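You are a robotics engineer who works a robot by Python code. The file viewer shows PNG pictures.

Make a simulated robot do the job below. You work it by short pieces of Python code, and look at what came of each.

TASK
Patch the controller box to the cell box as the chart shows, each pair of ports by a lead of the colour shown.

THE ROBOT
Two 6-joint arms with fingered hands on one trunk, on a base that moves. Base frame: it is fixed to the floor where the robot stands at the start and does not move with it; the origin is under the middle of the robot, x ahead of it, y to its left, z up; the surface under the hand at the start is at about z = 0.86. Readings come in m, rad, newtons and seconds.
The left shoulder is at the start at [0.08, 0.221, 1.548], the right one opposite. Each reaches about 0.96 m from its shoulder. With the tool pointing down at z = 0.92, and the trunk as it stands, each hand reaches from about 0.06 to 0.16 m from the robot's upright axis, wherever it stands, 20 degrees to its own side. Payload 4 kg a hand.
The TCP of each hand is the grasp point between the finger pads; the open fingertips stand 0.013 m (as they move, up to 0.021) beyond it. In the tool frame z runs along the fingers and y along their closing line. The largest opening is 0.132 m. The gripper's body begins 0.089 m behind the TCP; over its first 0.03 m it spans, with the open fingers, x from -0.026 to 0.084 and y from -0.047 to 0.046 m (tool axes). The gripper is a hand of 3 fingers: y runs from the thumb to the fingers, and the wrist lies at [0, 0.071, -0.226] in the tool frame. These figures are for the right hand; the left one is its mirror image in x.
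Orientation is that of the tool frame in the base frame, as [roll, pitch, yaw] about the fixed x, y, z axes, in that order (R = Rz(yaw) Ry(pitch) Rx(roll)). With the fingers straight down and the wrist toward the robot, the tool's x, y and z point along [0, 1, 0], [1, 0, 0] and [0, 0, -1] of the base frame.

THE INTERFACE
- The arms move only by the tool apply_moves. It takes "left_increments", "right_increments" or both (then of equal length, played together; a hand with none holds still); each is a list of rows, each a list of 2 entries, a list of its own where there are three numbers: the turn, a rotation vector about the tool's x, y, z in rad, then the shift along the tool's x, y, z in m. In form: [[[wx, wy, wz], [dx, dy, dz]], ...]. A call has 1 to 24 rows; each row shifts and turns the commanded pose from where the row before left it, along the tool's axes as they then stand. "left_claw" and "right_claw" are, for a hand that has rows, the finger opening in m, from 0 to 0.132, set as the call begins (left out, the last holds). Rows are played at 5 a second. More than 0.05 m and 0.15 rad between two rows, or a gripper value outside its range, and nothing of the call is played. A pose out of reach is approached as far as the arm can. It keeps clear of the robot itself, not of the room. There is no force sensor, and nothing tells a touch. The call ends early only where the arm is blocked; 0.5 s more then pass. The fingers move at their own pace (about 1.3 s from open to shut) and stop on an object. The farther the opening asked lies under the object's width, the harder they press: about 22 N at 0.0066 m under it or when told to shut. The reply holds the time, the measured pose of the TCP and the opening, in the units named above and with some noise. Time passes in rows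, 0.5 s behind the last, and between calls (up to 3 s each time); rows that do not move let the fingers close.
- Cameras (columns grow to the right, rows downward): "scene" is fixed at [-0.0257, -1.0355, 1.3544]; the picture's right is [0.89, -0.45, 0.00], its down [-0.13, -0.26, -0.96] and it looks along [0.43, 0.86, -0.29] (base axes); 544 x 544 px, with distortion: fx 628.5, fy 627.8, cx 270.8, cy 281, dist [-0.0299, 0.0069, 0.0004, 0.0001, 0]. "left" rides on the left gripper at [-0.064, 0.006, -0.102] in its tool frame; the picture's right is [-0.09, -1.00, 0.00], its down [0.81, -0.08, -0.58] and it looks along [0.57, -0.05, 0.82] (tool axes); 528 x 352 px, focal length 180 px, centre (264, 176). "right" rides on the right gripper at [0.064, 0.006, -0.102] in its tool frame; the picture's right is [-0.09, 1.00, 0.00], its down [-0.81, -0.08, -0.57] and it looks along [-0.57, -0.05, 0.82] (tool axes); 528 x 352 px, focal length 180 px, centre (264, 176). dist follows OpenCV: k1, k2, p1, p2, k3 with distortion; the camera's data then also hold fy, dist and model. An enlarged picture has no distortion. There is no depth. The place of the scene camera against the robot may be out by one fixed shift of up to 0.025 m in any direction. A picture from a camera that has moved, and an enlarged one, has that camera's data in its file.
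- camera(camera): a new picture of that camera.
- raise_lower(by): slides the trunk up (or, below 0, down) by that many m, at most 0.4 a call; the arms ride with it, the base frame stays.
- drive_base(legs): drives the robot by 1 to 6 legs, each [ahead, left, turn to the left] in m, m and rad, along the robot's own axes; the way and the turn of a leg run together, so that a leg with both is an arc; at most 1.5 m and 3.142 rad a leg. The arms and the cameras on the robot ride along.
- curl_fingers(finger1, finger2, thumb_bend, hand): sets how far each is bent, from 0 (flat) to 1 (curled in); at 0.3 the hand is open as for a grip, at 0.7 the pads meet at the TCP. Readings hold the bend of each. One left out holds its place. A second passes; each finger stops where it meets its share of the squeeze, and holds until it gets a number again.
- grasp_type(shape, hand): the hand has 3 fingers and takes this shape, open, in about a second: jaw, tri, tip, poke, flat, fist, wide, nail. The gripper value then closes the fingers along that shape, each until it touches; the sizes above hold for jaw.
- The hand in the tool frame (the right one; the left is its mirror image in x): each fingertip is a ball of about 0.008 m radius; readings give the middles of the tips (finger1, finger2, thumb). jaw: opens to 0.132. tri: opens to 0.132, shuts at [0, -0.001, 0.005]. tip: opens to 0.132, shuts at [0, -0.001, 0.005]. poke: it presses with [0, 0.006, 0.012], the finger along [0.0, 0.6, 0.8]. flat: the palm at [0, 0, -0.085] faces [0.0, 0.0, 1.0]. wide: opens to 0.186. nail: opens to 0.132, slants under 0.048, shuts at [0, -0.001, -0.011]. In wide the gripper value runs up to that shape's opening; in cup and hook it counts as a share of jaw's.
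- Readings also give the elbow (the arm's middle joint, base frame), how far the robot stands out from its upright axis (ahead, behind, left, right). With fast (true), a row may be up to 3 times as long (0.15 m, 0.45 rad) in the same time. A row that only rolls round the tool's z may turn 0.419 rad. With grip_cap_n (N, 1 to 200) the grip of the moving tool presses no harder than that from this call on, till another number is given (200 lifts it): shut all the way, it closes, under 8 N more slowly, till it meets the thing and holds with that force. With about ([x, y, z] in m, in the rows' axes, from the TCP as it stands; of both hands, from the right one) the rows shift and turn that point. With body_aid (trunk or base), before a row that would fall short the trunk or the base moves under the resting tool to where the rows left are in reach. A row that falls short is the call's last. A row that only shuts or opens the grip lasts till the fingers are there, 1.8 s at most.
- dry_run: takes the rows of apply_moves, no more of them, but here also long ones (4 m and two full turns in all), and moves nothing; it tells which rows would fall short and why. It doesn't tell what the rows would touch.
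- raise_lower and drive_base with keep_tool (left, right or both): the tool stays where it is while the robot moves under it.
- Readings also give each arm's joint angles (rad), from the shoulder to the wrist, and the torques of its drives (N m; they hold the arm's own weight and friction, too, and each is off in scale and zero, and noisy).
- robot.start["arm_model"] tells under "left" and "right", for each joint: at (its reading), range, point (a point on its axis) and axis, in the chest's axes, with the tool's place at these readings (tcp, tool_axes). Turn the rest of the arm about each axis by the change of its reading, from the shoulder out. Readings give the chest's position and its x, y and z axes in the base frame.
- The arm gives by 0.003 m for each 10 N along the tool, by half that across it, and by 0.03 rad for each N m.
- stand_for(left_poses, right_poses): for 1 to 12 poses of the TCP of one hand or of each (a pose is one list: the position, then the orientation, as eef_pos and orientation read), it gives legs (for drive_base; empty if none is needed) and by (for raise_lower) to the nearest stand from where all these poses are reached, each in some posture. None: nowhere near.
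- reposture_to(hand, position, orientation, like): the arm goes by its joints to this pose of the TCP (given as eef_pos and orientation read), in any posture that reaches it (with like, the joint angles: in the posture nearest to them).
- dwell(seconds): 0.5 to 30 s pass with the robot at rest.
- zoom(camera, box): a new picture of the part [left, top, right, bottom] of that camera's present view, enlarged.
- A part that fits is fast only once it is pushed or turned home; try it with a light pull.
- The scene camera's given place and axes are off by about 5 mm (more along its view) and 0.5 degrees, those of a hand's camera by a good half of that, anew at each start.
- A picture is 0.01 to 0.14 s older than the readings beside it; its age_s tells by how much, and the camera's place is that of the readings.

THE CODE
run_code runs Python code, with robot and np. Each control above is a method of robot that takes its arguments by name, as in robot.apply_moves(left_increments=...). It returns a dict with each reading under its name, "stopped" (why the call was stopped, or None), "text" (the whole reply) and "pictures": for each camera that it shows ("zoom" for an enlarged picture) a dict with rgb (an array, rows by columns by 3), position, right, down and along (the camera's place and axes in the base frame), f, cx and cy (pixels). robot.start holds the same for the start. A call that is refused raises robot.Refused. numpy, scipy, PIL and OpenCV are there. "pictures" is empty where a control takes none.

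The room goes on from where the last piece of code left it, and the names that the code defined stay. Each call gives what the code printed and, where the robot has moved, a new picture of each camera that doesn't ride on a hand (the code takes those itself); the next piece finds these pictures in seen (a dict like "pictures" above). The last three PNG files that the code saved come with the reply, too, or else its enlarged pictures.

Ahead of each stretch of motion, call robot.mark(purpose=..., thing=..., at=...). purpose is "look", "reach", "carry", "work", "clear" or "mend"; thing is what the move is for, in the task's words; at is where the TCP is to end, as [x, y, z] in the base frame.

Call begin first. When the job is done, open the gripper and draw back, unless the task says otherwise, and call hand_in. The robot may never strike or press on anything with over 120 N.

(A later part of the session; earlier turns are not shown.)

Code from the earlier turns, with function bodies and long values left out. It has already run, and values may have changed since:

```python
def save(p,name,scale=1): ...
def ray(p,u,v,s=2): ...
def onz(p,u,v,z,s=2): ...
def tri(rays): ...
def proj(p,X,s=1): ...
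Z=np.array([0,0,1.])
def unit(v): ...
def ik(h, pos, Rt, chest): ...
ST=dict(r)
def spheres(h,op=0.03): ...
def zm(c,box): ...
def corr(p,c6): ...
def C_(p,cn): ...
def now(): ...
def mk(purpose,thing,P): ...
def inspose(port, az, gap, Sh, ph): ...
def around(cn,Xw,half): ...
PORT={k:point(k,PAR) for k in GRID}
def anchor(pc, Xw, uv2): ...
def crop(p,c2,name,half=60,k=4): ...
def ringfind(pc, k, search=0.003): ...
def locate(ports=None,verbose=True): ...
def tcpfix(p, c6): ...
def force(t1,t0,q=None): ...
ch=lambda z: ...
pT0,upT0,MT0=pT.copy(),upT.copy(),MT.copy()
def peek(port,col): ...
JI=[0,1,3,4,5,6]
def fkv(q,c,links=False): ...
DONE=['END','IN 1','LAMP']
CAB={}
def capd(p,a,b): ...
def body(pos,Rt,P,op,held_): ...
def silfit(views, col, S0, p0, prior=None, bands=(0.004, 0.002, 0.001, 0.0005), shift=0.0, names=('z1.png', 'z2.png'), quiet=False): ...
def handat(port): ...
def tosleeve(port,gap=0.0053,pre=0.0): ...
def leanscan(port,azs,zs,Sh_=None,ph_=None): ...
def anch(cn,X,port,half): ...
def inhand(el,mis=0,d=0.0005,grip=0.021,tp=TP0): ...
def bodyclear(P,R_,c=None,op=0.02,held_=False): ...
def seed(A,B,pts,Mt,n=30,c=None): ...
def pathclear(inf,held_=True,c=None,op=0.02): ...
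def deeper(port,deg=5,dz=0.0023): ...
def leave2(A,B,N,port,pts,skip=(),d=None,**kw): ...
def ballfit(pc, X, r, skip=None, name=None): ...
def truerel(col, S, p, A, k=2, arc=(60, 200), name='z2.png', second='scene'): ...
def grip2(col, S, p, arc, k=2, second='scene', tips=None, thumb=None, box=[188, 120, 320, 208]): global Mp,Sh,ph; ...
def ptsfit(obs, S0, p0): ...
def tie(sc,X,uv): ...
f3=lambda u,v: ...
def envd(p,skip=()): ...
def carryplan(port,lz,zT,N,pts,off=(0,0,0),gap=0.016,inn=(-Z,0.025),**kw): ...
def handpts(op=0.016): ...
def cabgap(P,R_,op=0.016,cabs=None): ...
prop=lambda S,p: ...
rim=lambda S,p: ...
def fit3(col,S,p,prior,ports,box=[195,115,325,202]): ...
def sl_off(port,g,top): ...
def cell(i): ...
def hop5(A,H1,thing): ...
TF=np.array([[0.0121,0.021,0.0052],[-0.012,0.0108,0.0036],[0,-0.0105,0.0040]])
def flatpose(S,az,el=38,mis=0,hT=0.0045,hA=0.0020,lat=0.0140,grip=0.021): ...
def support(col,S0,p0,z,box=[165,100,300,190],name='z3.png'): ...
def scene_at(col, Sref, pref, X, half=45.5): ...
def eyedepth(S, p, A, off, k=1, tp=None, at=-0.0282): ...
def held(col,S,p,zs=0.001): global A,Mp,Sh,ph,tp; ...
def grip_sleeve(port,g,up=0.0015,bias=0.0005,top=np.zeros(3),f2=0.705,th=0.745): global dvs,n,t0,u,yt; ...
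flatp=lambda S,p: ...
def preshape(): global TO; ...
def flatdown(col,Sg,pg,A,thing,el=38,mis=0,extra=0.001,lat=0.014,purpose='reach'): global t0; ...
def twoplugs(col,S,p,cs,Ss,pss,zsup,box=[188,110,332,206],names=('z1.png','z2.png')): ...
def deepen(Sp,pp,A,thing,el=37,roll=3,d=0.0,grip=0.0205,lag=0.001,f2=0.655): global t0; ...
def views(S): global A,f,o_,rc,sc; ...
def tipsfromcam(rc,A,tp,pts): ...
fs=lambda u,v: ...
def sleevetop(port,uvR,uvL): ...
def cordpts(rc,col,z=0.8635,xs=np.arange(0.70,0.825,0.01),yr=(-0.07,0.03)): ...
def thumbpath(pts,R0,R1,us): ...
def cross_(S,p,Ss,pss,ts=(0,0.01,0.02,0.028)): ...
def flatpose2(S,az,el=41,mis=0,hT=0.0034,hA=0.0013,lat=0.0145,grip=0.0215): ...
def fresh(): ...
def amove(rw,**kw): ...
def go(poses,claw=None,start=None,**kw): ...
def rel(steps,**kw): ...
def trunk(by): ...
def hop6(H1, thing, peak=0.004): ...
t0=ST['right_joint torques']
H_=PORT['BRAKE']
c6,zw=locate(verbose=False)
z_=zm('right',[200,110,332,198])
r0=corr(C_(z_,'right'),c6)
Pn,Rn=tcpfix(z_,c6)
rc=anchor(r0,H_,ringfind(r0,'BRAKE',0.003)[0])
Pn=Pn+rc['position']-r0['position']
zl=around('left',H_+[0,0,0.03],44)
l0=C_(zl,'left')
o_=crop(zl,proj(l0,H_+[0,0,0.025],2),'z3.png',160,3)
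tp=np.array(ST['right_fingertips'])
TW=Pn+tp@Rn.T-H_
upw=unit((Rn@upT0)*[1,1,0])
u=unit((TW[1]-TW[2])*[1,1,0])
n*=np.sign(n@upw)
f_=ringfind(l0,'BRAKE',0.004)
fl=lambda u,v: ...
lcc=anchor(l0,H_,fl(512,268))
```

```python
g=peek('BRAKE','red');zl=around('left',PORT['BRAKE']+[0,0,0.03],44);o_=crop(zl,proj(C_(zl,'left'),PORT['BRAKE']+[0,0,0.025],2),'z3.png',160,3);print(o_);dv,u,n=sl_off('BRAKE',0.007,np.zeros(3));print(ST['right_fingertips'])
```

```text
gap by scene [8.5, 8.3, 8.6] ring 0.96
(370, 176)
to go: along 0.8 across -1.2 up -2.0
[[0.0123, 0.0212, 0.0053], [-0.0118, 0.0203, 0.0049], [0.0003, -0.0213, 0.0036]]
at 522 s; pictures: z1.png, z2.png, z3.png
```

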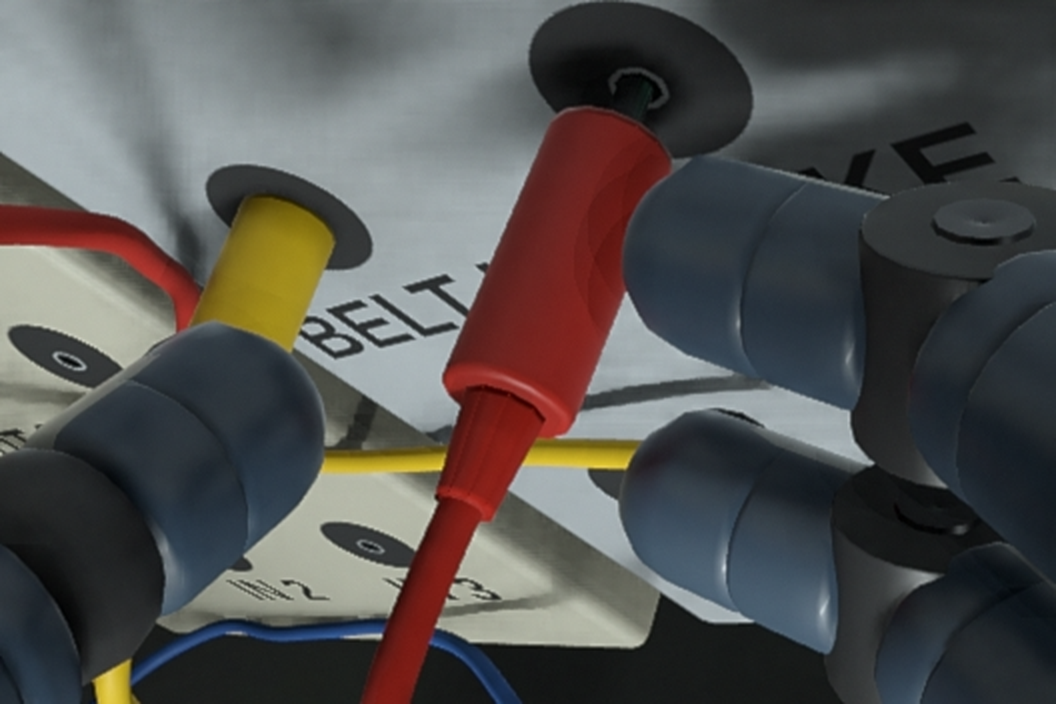

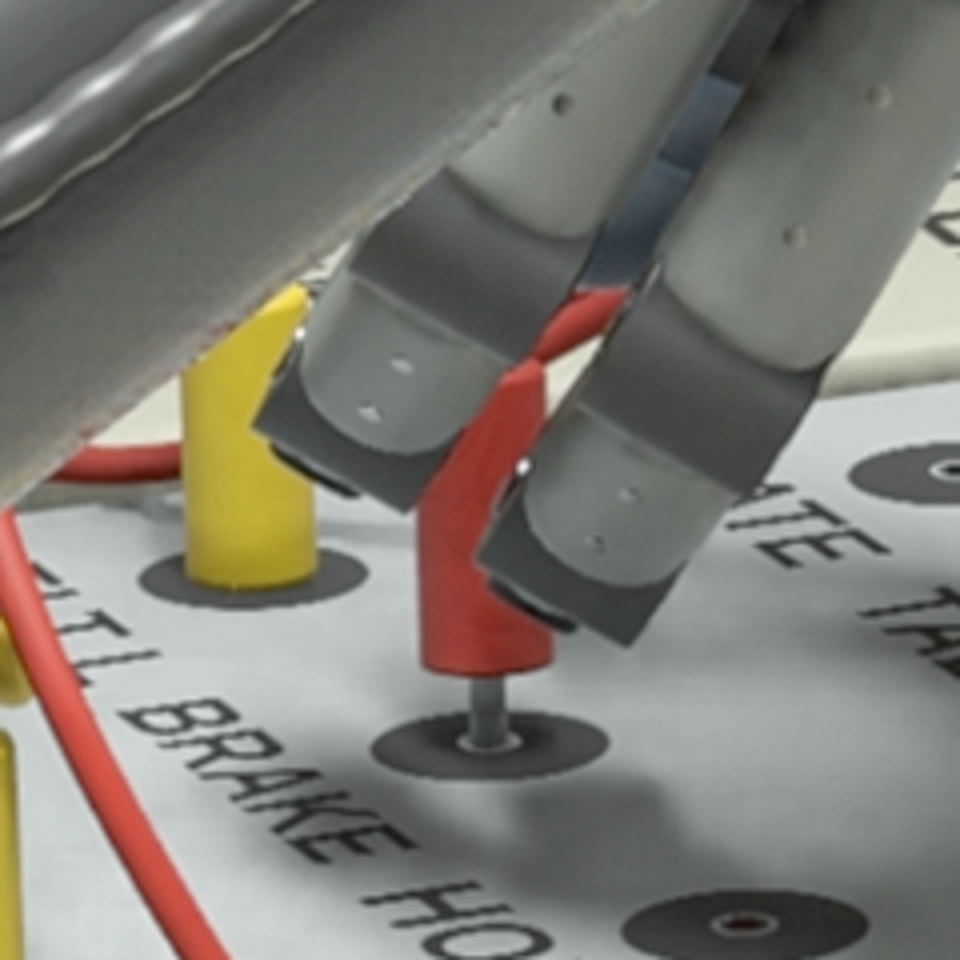

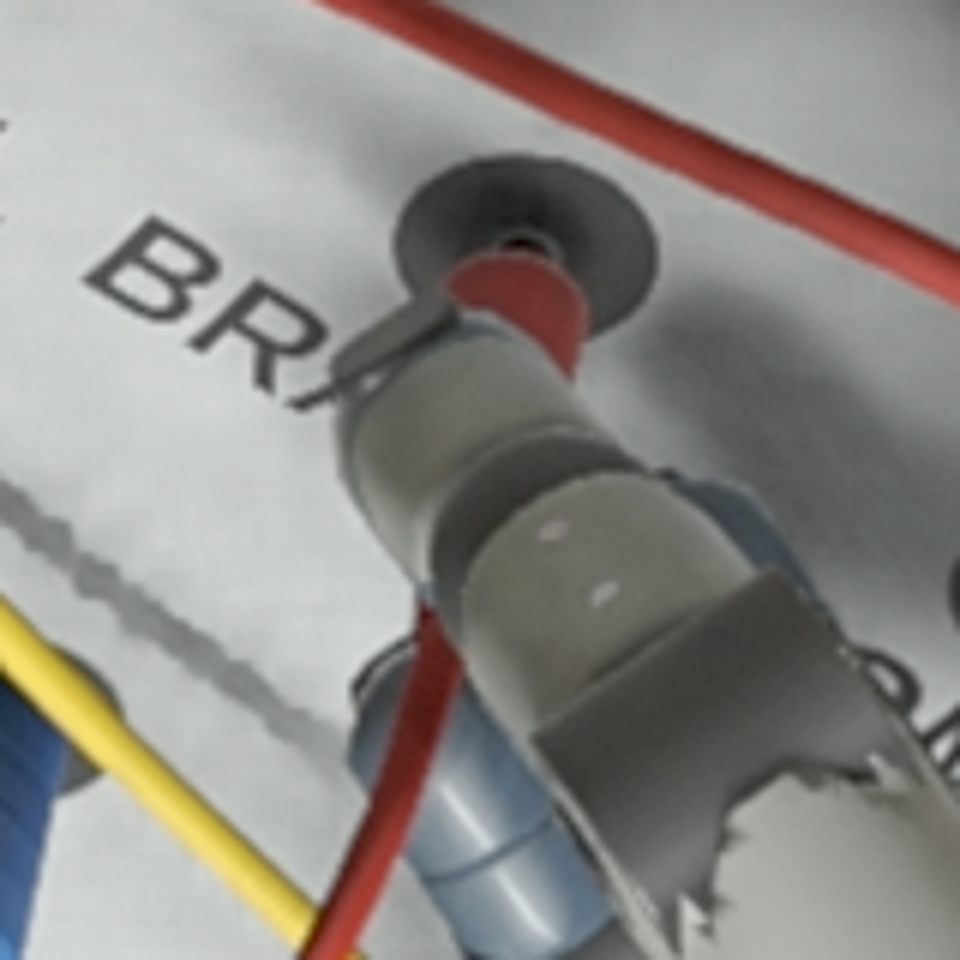

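```python
def topscene(port,uvR,uvS,h=0.0282):
    # uvR in peek's hand picture, uvS in peek's scene crop
    H=PORT[port];c6,zw=locate(verbose=False);z_=zm('right',[200,110,332,198]);r0=corr(C_(z_,'right'),c6);rc=anchor(r0,H,ringfind(r0,port,0.003)[0])
    zs_=around('scene',H+[0,0,0.03],45.5);s0=C_(zs_,'scene');o=crop(zs_,proj(s0,H+[0,0,0.025],2),'tmp.jpg',240,2);sc=anchor(s0,H,ringfind(s0,port,0.004)[0])
    X,er=tri([ray(rc,*uvR),ray(sc,o[0]+uvS[0]/2,o[1]+uvS[1]/2)]);X=X-H;print('top',X*1e3,'miss %.1f'%(er[0]*1e3),'gap %.1f'%((X[2]-h)*1e3),'upright would be',np.round(proj(rc,H+[0,0,X[2]],2)));return X
X=topscene('BRAKE',(508,408),(479,375));print(X@u*1e3,X@n*1e3)
```

```text
top [ 0.7811  2.3085 35.1906] miss 0.4 gap 7.0 upright would be [534. 405.]
-1.6447257929799162 1.79831745857865
at 522 s; pictures: 2197_zoom.png, 2198_zoom.png, 2200_zoom.png
```

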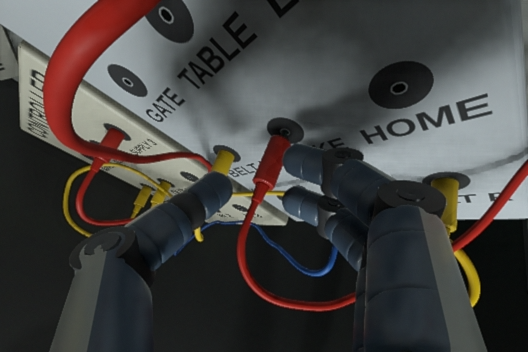

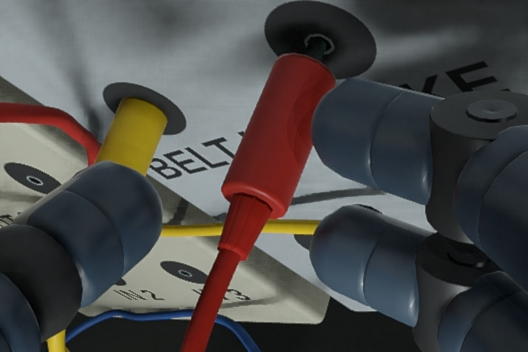

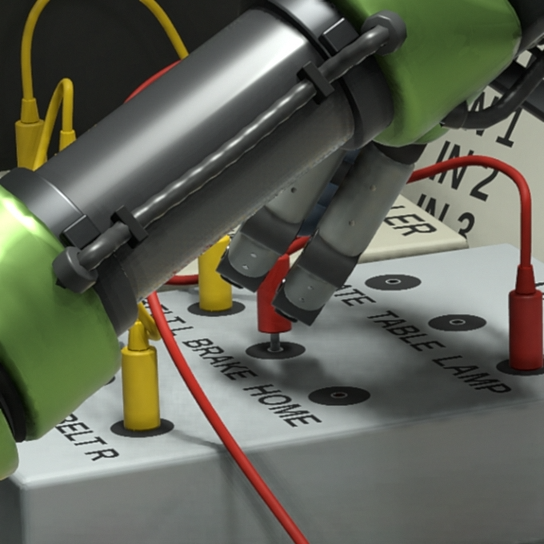

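```python
mk('work','press red plug home in BRAKE',now()[0]-[0,0,0.007]);grip_sleeve('BRAKE',0.0072,up=0.003,bias=0.0,top=n*0.0016-u*0.0005)
```

```text
to go: along 0.3 across 0.4 up 1.2
[[0.0124, 0.0195, 0.0049], [-0.0119, 0.0086, 0.0048], [-0.0002, -0.0008, 0.0005]] [0.63, 0.7, 0.76] tip distance 15.6 [ 2.1075 -0.7641 -1.1572]
at 524 s; pictures: scene, 2202_zoom.png, 2203_zoom.png, 2204_zoom.png
```

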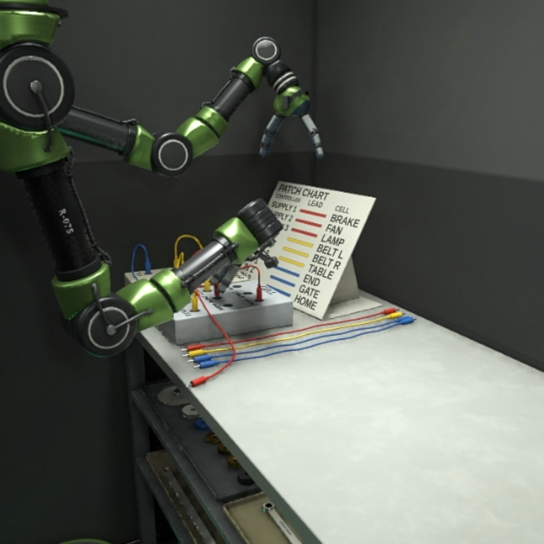

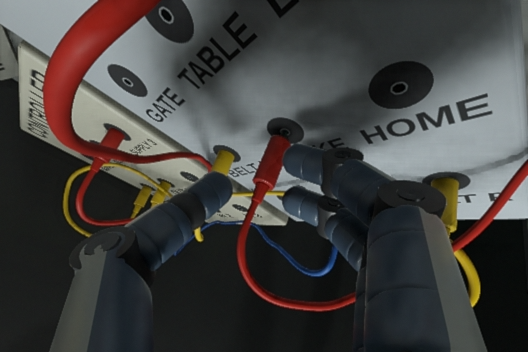

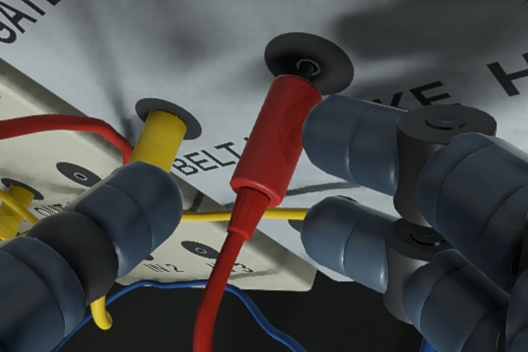

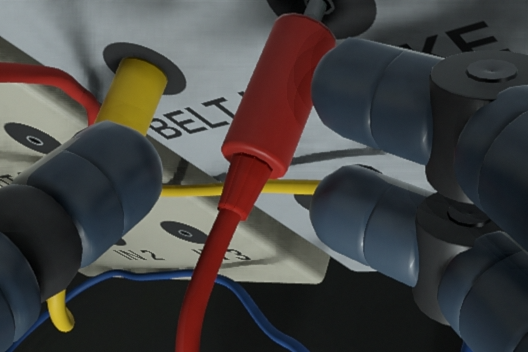

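```python
g=peek('BRAKE','red');dv,u,n=sl_off('BRAKE',0.007,np.zeros(3))
```

```text
gap by scene [6.2, 6.0, 6.5] ring 0.96
to go: along 0.3 across -1.6 up -1.8
at 524 s; pictures: z1.png, z2.png
```

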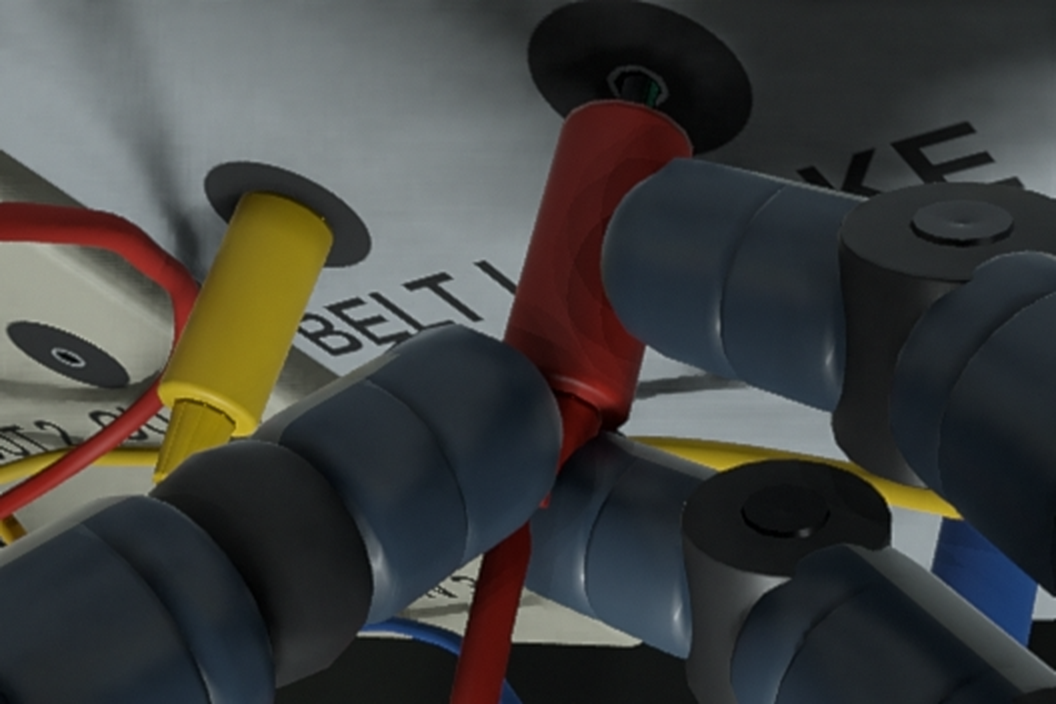

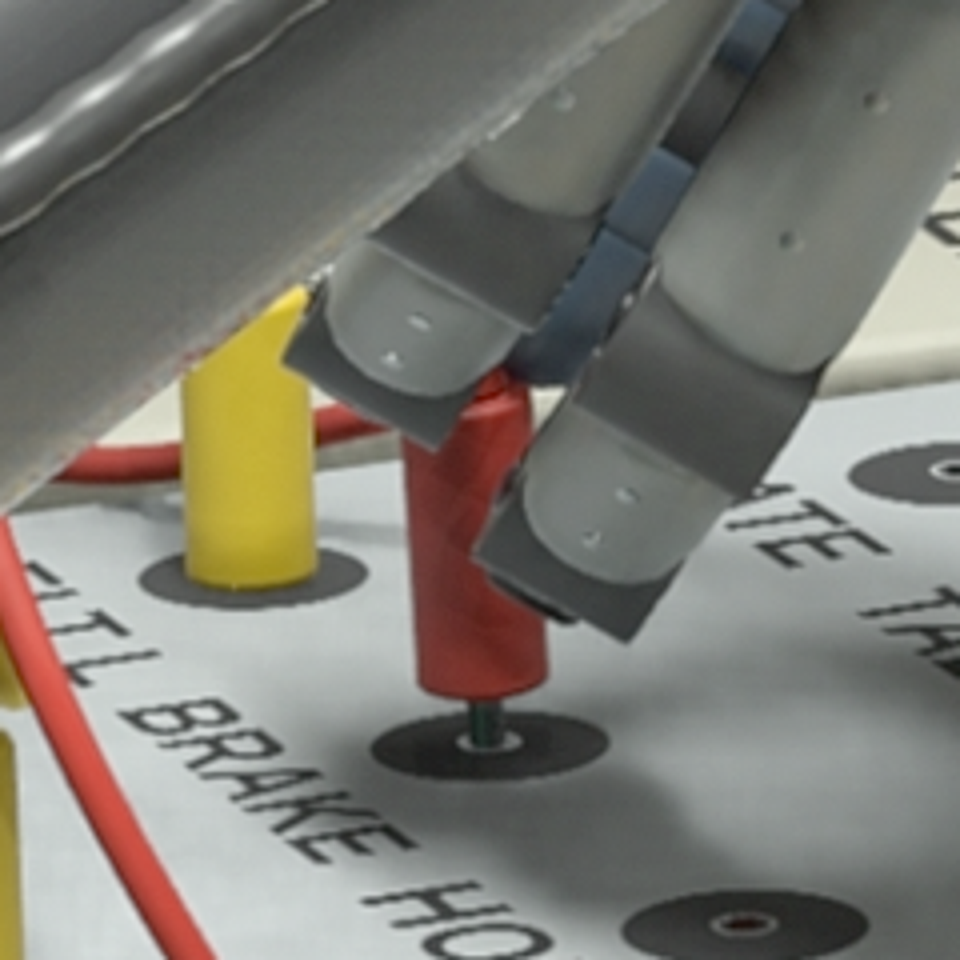

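```python
X=topscene('BRAKE',(570,397),(466,395));print(X@u*1e3,X@n*1e3)
```

```text
top [-2.1042 -2.2869 34.0916] miss 0.4 gap 5.9 upright would be [534. 392.]
2.8494894747748187 -1.2400120234860814
at 524 s; pictures: 2214_zoom.png, 2215_zoom.png, 2217_zoom.png
```

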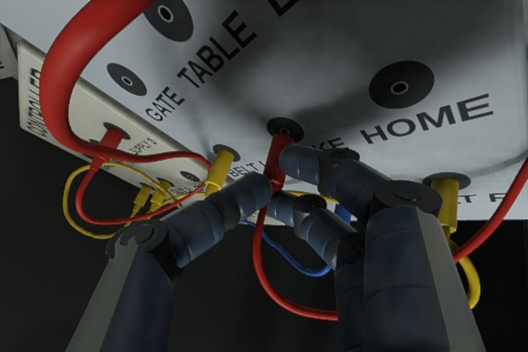

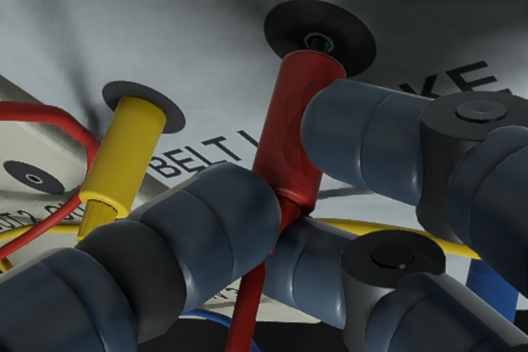

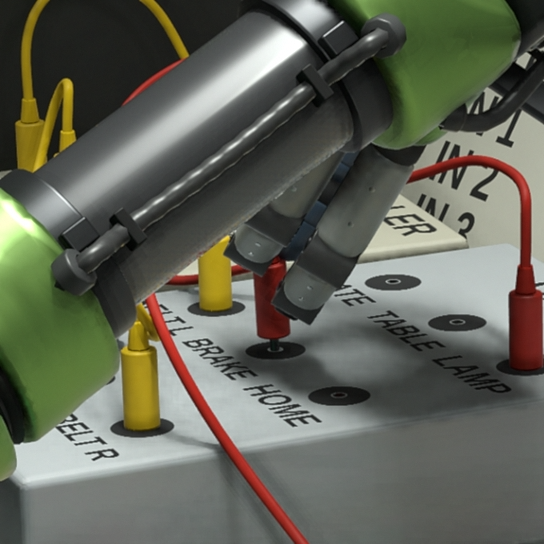

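```python
Pn,Rn=handat('BRAKE');TW=Pn+np.array(ST['right_fingertips'])@Rn.T-PORT['BRAKE'];print(np.round(TW@n*1e3,1),np.round(TW@u*1e3,1),np.round(TW[:,2]*1e3,1))
lat=-u*0.003+n*0.0006;rel([lat*0.7-Z*0.002,lat*0.3-Z*0.004,-Z*0.0045,-Z*0.004]);print('force',force(ST['right_joint torques'],t0))
```

```text
[-16.7   4.   -2.8] [ 4.5  8.1 -5.9] [25.3 41.6 42.3]
t 524.9 None moved [ 1.3642  2.7459 -7.7563] asked [  2.5007   1.7625 -14.5   ] to CMD [-0.8  1.3  5.4] [[0.012, 0.021, 0.0051], [-0.0113, 0.0048, 0.0043], [-0.0002, -0.0008, 0.0005]] [0.62, 0.71, 0.77]
force [  2.5823  -4.0221 -15.4273]
at 525 s; pictures: scene, 2220_zoom.png, 2222_zoom.png, 2223_zoom.png
```

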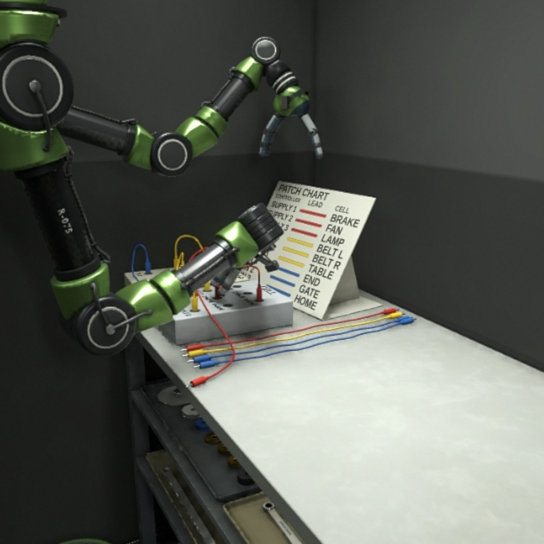

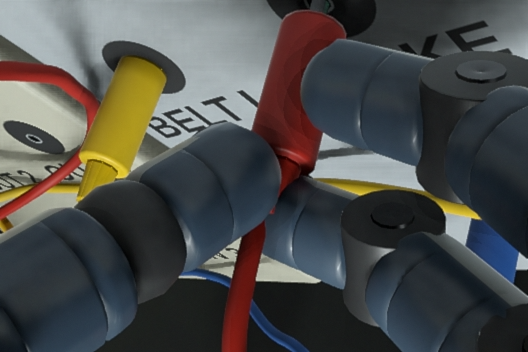

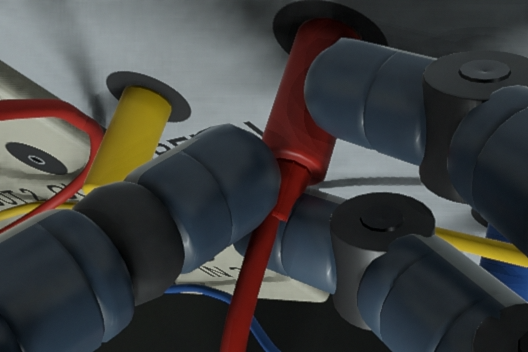

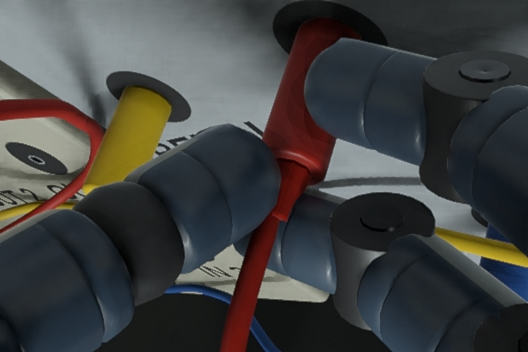

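```python
g=peek('BRAKE','red')
```

```text
gap by scene [-0.3, -0.3, -0.5] ring 0.83
at 525 s; pictures: z1.png, z2.png
```

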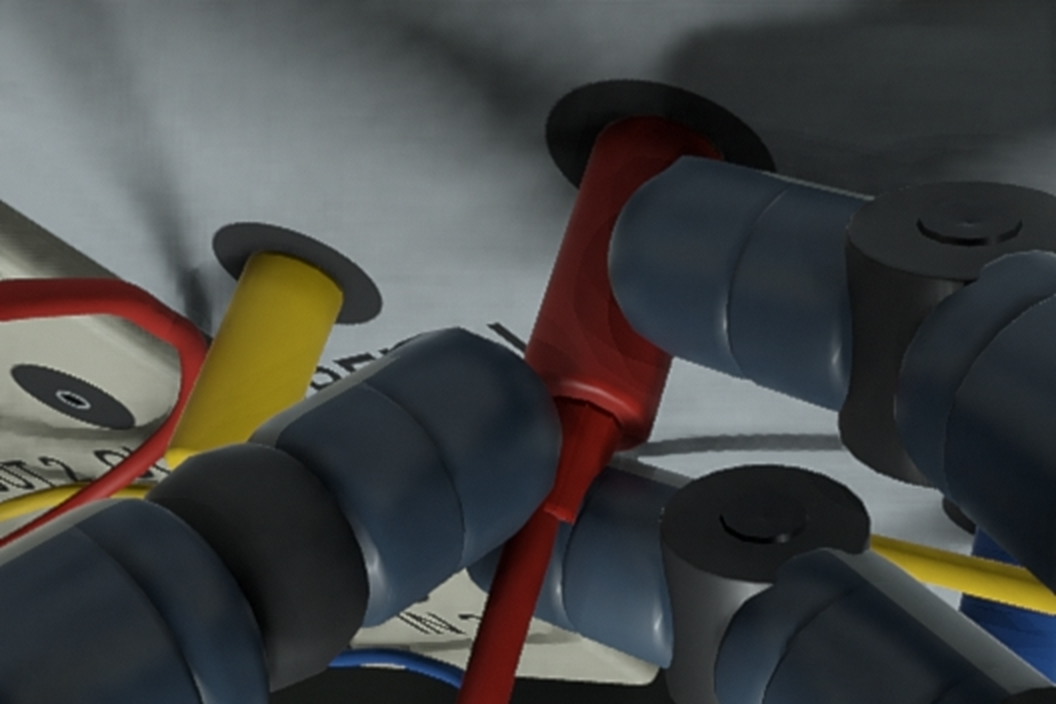

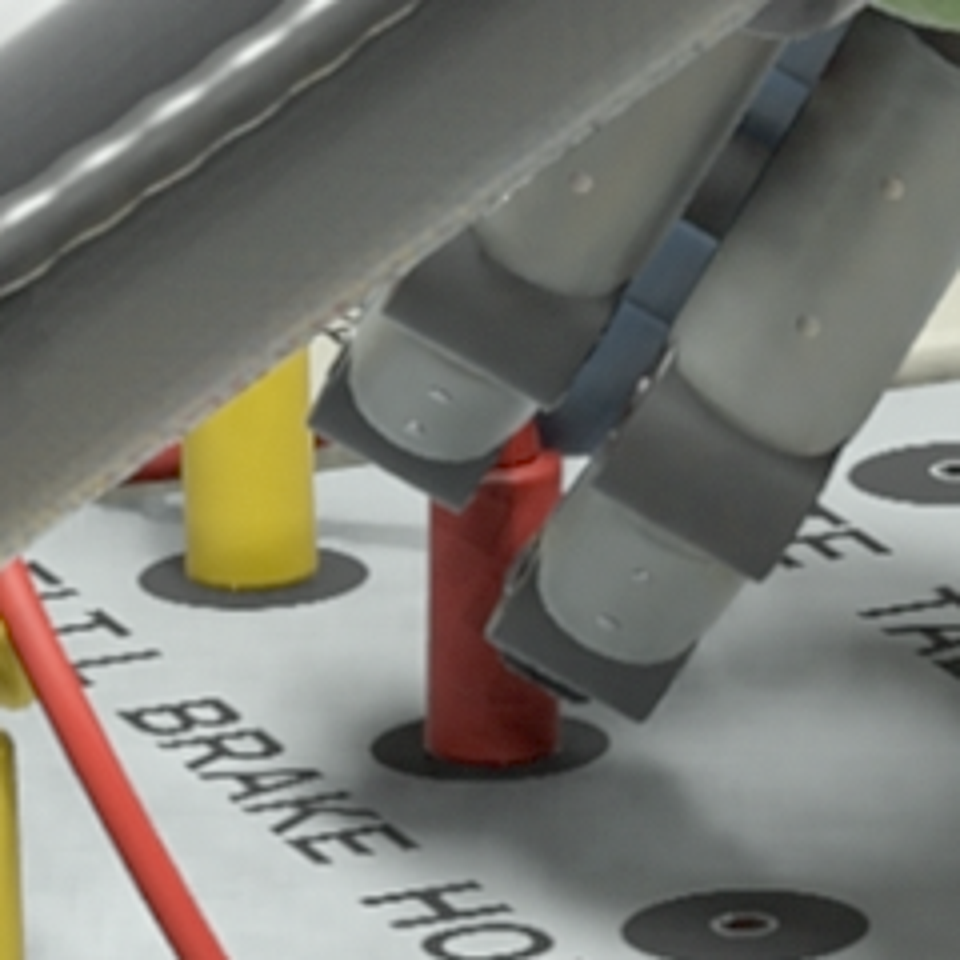

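```python
mk('work','light pull on red plug in BRAKE',now()[0]+[0,0,0.004]);rel([Z*0.004-n*0.001,Z*0.004-n*0.001,Z*0.0035]);print('force',force(ST['right_joint torques'],t0))
```

```text
t 526.2 None moved [-0.0707 -2.0205  3.4694] asked [ 0.8092 -1.829  11.5   ] to CMD [-1.7  1.1 -2.6] [[0.0115, 0.0174, 0.0049], [-0.0121, 0.0079, 0.0052], [-0.0001, -0.0123, 0.0056]] [0.64, 0.7, 0.7]
force [ 2.1571 -2.1869  2.2245]
at 526 s; pictures: scene, 2231_zoom.png, 2233_zoom.png, 2234_zoom.png
```

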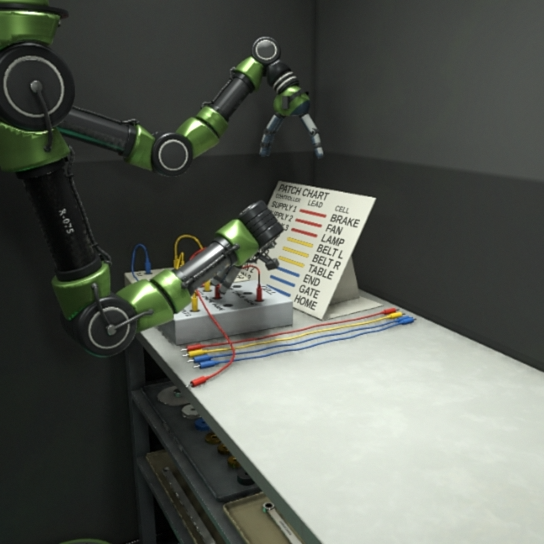

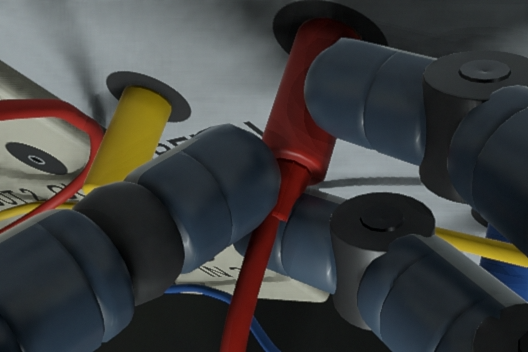

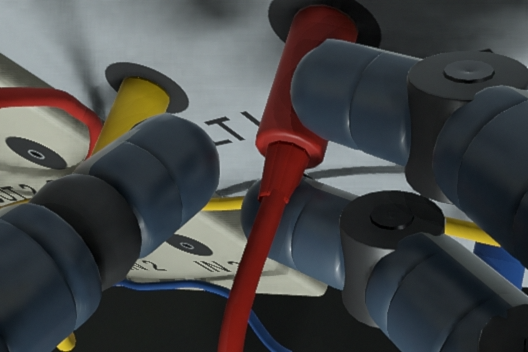

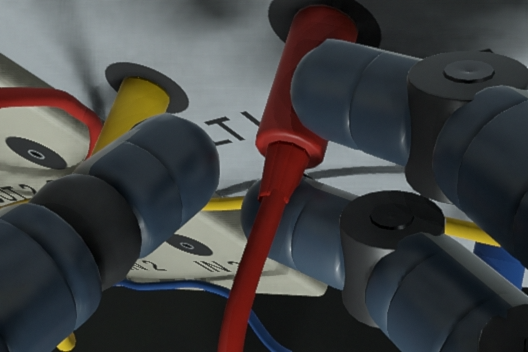

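```python
g=peek('BRAKE','red');zn=around('scene',np.array([0.34,-0.07,0.865]),45.5);pn=C_(zn,'scene');save(zn,'z3.png',2)
```

```text
gap by scene [-0.3, -0.3, -0.5] ring 0.83
at 526 s; pictures: z1.png, z2.png, z3.png
```

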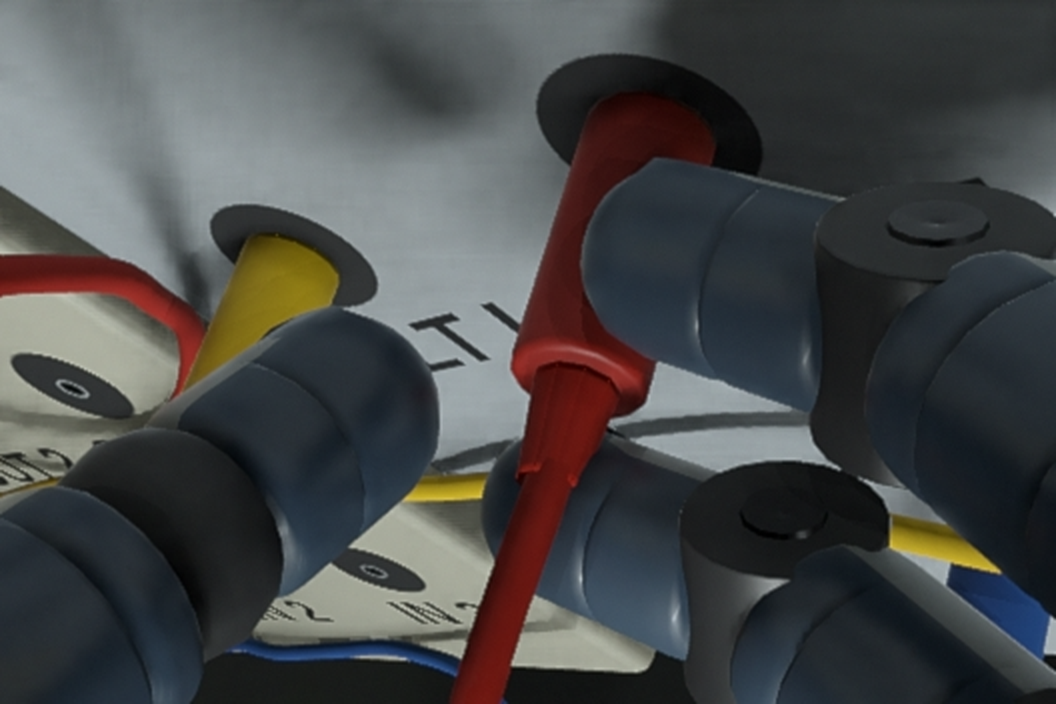

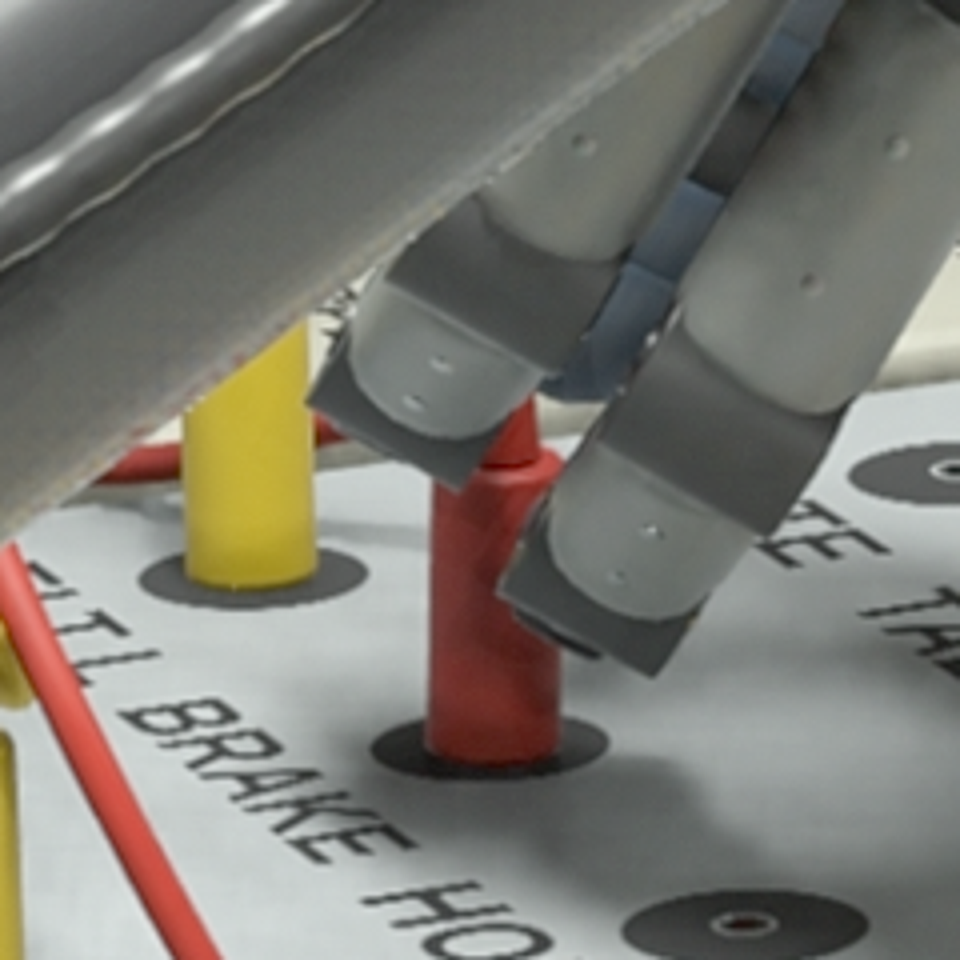

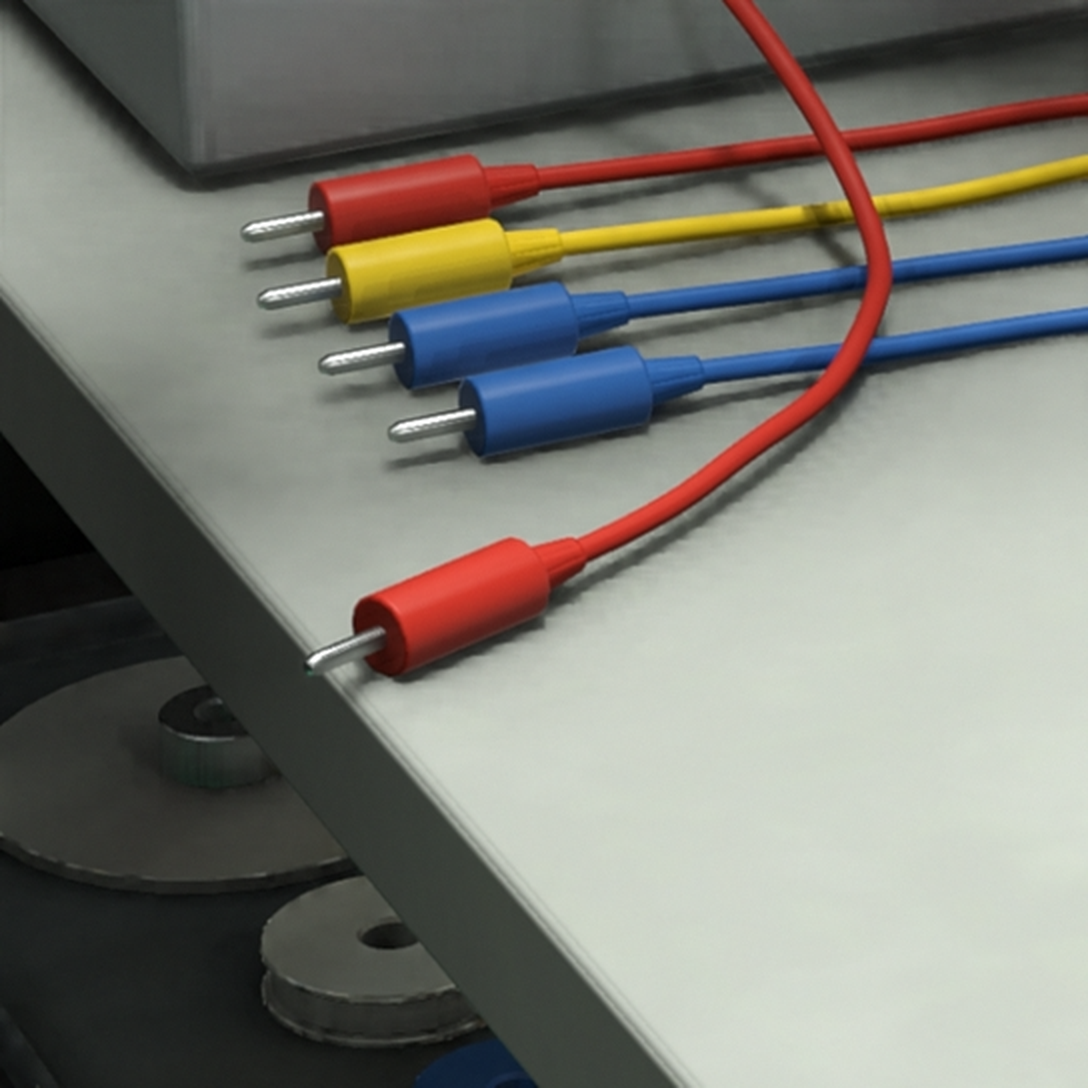

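```python
DONE.append('BRAKE')
S0=onz(pn,382,637,0.865);E0=onz(pn,583,550,0.865);Sn,pn_=silfit([(pn,[])],'red',S0,unit(S0-E0),prior=flatp,bands=(0.004,0.002,0.001),names=('z1.png',));az=np.arctan2(pn_[1],pn_[0])
a,b=inhand(41,0,d=0.0025,grip=0.0205,tp=TF)
leanscan('SUPPLY 1',list(range(-5,-181,-15))+[165],(1.30,1.36,1.42,1.48,1.54),a,b)
for azd in(np.degrees(az),-135,-115,-100,-90,-80):
    G=flatpose(Sn+[0.005,0,0.0016],np.radians(azd),41,0);print(round(azd),[(z,r_[1],r_[0][6]) for z in(1.30,1.36,1.42,1.48,1.54) for r_ in[bodyclear(*G,c=ch(z))] if not isinstance(r_,str)])
```

```text
S [ 0.3067 -0.0893  0.865 ] az -158.3 tilt 0.4 misfit [0.104] shift [] bleed [0.4]
-5 -
-20 -
-35 [(1.3, np.float64(0.5)), (1.36, np.float64(0.63))] q7 2.26 plugs 33 chart 63 {'yel6': (4, 67)}
-50 [(1.3, np.float64(0.23)), (1.36, np.float64(0.37)), (1.42, np.float64(0.55)), (1.48, np.float64(0.45))] q7 2.36 plugs 22 chart 79 {'yel6': (3, 70)}
-65 [(1.36, np.float64(0.07)), (1.42, np.float64(0.24)), (1.48, np.float64(0.47)), (1.54, np.float64(0.48))] q7 2.42 plugs 10 chart 100 {'red8': (41, 13), 'yel6': (3, 66)}
-80 [(1.3, np.float64(0.08)), (1.54, np.float64(0.39))] q7 2.37 plugs 16 chart 125 {'red8': (38, 6), 'yel6': (2, 54)}
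-95 [(1.3, np.float64(0.49)), (1.36, np.float64(0.49)), (1.42, np.float64(0.49)), (1.48, np.float64(0.48)), (1.54, np.float64(0.46))] q7 -2.50 plugs -7 chart 136 {'red8': (36, 4), 'yel6': (-1, 41)}
-110 [(1.3, np.float64(0.83)), (1.36, np.float64(0.94)), (1.42, np.float64(1.03)), (1.48, np.float64(1.03)), (1.54, np.float64(0.99))] q7 -1.87 plugs -7 chart 136 {'red8': (38, -5), 'yel6': (-5, 37), 'y5': (29, 7)}
-125 [(1.3, np.float64(0.87)), (1.36, np.float64(0.93)), (1.42, np.float64(0.93)), (1.48, np.float64(0.93)), (1.54, np.float64(0.92))] q7 -1.49 plugs -8 chart 137 {'red8': (44, 1), 'yel6': (-8, 20), 'y5': (25, 1)}
-140 [(1.3, np.float64(0.67)), (1.36, np.float64(0.75)), (1.42, np.float64(0.83)), (1.48, np.float64(0.85)), (1.54, np.float64(0.75))] q7 -1.25 plugs -2 chart 139 {'red8': (51, 1), 'yel6': (-7, 4)}
-155 [(1.3, np.float64(0.45)), (1.36, np.float64(0.51)), (1.42, np.float64(0.57)), (1.48, np.float64(0.64))] q7 -1.05 plugs -11 chart 142 {'yel6': (-4, -2), 'y5': (39, 1)}
-170 [(1.3, np.float64(0.23)), (1.36, np.float64(0.28)), (1.42, np.float64(0.35))] q7 -1.01 plugs -4 chart 146 {'yel6': (-3, 1), 'y5': (49, 13)}
165 -
-158 [(1.3, -0.14, -2.96), (1.36, -0.03, -2.8), (1.42, 0.08, -2.66), (1.48, 0.21, -2.53), (1.54, 0.34, -2.4)]
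-135 [(1.3, -0.11, -3.12), (1.36, 0.04, -2.97), (1.42, 0.17, -2.83), (1.48, 0.3, -2.7), (1.54, 0.43, -2.57)]
-115 [(1.3, -0.04, 3.05), (1.36, -0.09, -3.09), (1.42, 0.04, -2.96), (1.48, 0.17, -2.83), (1.54, 0.3, -2.7)]
-100 [(1.3, 0.04, 2.96), (1.36, -0.09, 3.1), (1.42, -0.06, -3.06), (1.48, 0.07, -2.93), (1.54, 0.2, -2.8)]
-90 [(1.3, 0.1, 2.9), (1.36, -0.03, 3.03), (1.42, -0.13, -3.13), (1.48, 0.0, -3.0), (1.54, 0.14, -2.86)]
-80 [(1.3, 0.09, 2.83), (1.36, 0.05, 2.96), (1.42, -0.08, 3.08), (1.48, -0.07, -3.08), (1.54, 0.07, -2.93)]
at 526 s; pictures: z1.png
```

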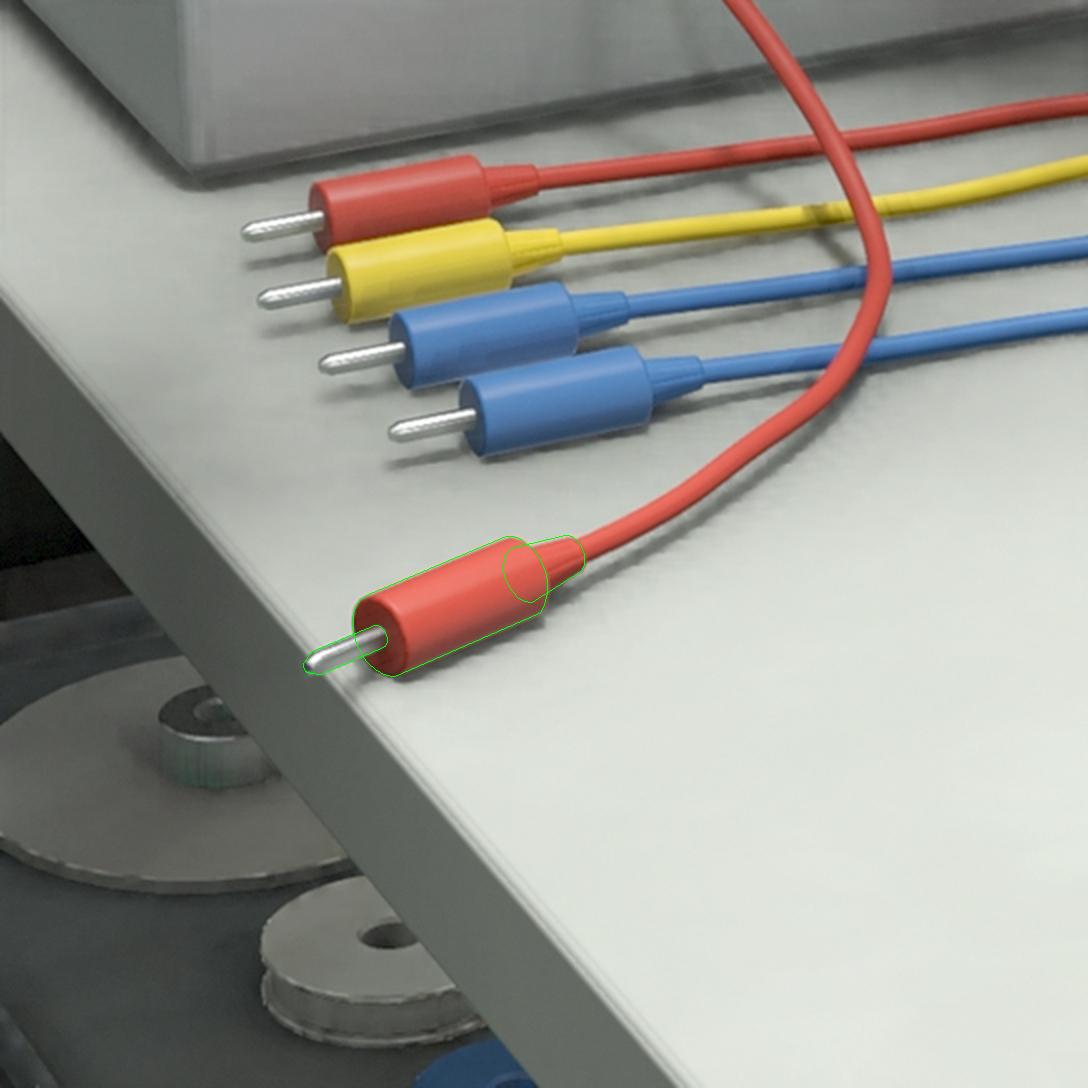

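```python
c_,r_=spheres('right',0.02);print(np.round(np.c_[c_,r_],3).tolist())
def detail(port,az,z,a,b,fam=-1,gap=-0.007):
    B=inspose(port,az,gap,a,b);s=[x for x in ik('right',*B,ch(z)) if x[0][5]<0 and x[0][6]*fam>0]
    if not s: print(az,'-');return
    q=s[0][0];pe,Re,Pe=fkv(q[JI][None],ch(z),True);bb,rad=body(pe,Re,Pe,0.02,False);bb=bb[0];out={}
    for k in DONE:
        d=capd(bb,PORT[k],PORT[k]+[0,0,0.034])-0.006-rad;i=d.argmin()
        if d[i]<0.015: out[k]=(int(d[i]*1e3),int(i))
    for k,c in CAB.items():
        d=np.min([capd(bb,c[i],c[i+1]) for i in range(len(c)-1)],0)-0.002-rad;ii=np.where(d<0.004)[0]
        if len(ii): out[k]=[(int(d[i]*1e3),int(i)) for i in ii]
    print(az,round(float(s[0][1]),2),np.round(q,2).tolist(),out)
for az_ in(-80,-84,-88,-92,-96,-104,-112,-120,-128,-136,-144): detail('SUPPLY 1',az_,1.52,a,b)
for az_ in(-35,-50,-65): detail('SUPPLY 1',az_,1.40,a,b,fam=1)
print(np.round((CAB['yel6']-PORT['SUPPLY 1'])*1e3).astype(int).tolist())
```

```text
[[0.012, 0.018, 0.005, 0.009], [-0.012, 0.018, 0.005, 0.009], [0.0, -0.018, 0.004, 0.009], [0.012, 0.029, -0.045, 0.014], [-0.012, 0.029, -0.045, 0.014], [0.0, -0.029, -0.045, 0.014], [0.0, -0.012, -0.122, 0.038], [0.0, 0.015, -0.125, 0.038], [0.066, 0.006, -0.107, 0.02], [0.0, 0.035, -0.18, 0.042], [0.0, 0.071, -0.226, 0.055]]
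-80 -
-84 -
-88 -
-92 0.13 [-0.71, 0.36, 0.0, 1.05, 0.35, -0.22, -2.87] {'red8': [(1, 7), (2, 14)], 'yel6': [(0, 0), (0, 1)]}
-96 0.57 [-0.73, 0.34, 0.0, 1.07, -0.06, -0.21, -2.43] {'SUPPLY 3': (13, 8), 'red8': [(1, 7), (3, 8), (1, 14)], 'yel6': [(-1, 0), (0, 1)]}
-104 1.07 [-0.79, 0.32, 0.0, 1.1, -0.71, -0.3, -1.73] {'SUPPLY 3': (10, 8), 'red8': [(3, 7), (-5, 8)], 'yel6': [(-4, 0), (0, 1)]}
-112 1.03 [-0.84, 0.32, 0.0, 1.11, -1.0, -0.45, -1.39] {'OUT 2': (13, 14), 'red8': [(-1, 8)], 'yel6': [(-7, 0), (0, 1)], 'y5': [(2, 14)]}
-120 0.97 [-0.9, 0.33, 0.0, 1.09, -1.14, -0.61, -1.2] {'OUT 2': (9, 14), 'yel6': [(-10, 0), (0, 1)], 'y5': [(-5, 14)]}
-128 0.92 [-0.95, 0.37, 0.0, 1.04, -1.22, -0.78, -1.06] {'OUT 2': (12, 14), 'red8': [(3, 8)], 'yel6': [(-8, 0), (0, 1)], 'y5': [(-1, 14)]}
-136 0.88 [-0.99, 0.42, 0.0, 0.96, -1.26, -0.95, -0.95] {'red8': [(0, 8)], 'yel6': [(-6, 0), (0, 1)]}
-144 0.82 [-1.03, 0.49, 0.0, 0.85, -1.27, -1.1, -0.84] {'OUT 1': (10, 3), 'red8': [(3, 8)], 'yel6': [(-3, 0), (0, 1), (1, 15)]}
-35 -
-50 0.56 [-0.55, 0.67, 0.0, 0.89, 1.14, -1.02, 2.44] {'yel6': [(0, 1)]}
-65 0.24 [-0.58, 0.51, 0.0, 1.17, 0.93, -0.82, 2.76] {'yel6': [(0, 1)]}
[[-69, -199, 41], [-75, -190, 60], [-86, -172, 63], [-94, -152, 59], [-97, -133, 50], [-93, -113, 41], [-86, -96, 31], [-75, -80, 21], [-61, -65, 12], [-46, -50, 6], [-31, -34, 5], [-17, -18, 9], [-6, -2, 18], [-2, 10, 35], [-6, 18, 55], [-18, 22, 72], [-38, 20, 81], [-58, 15, 78], [-71, 8, 63], [-74, 5, 42]]
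at 526 s; pictures: none, as the robot has not moved
```

```python
X=np.array([0.43,0.10,0.94]);lc=anch('left',X,'TABLE',75);save(lc,'z1.png',2);zw=robot.camera(camera='right')['pictures']['right'];rc=C_(zw,'right');save(zw,'z2.png',2)
```

```text
left ring 1.0
at 526 s; pictures: z1.png, z2.png
```

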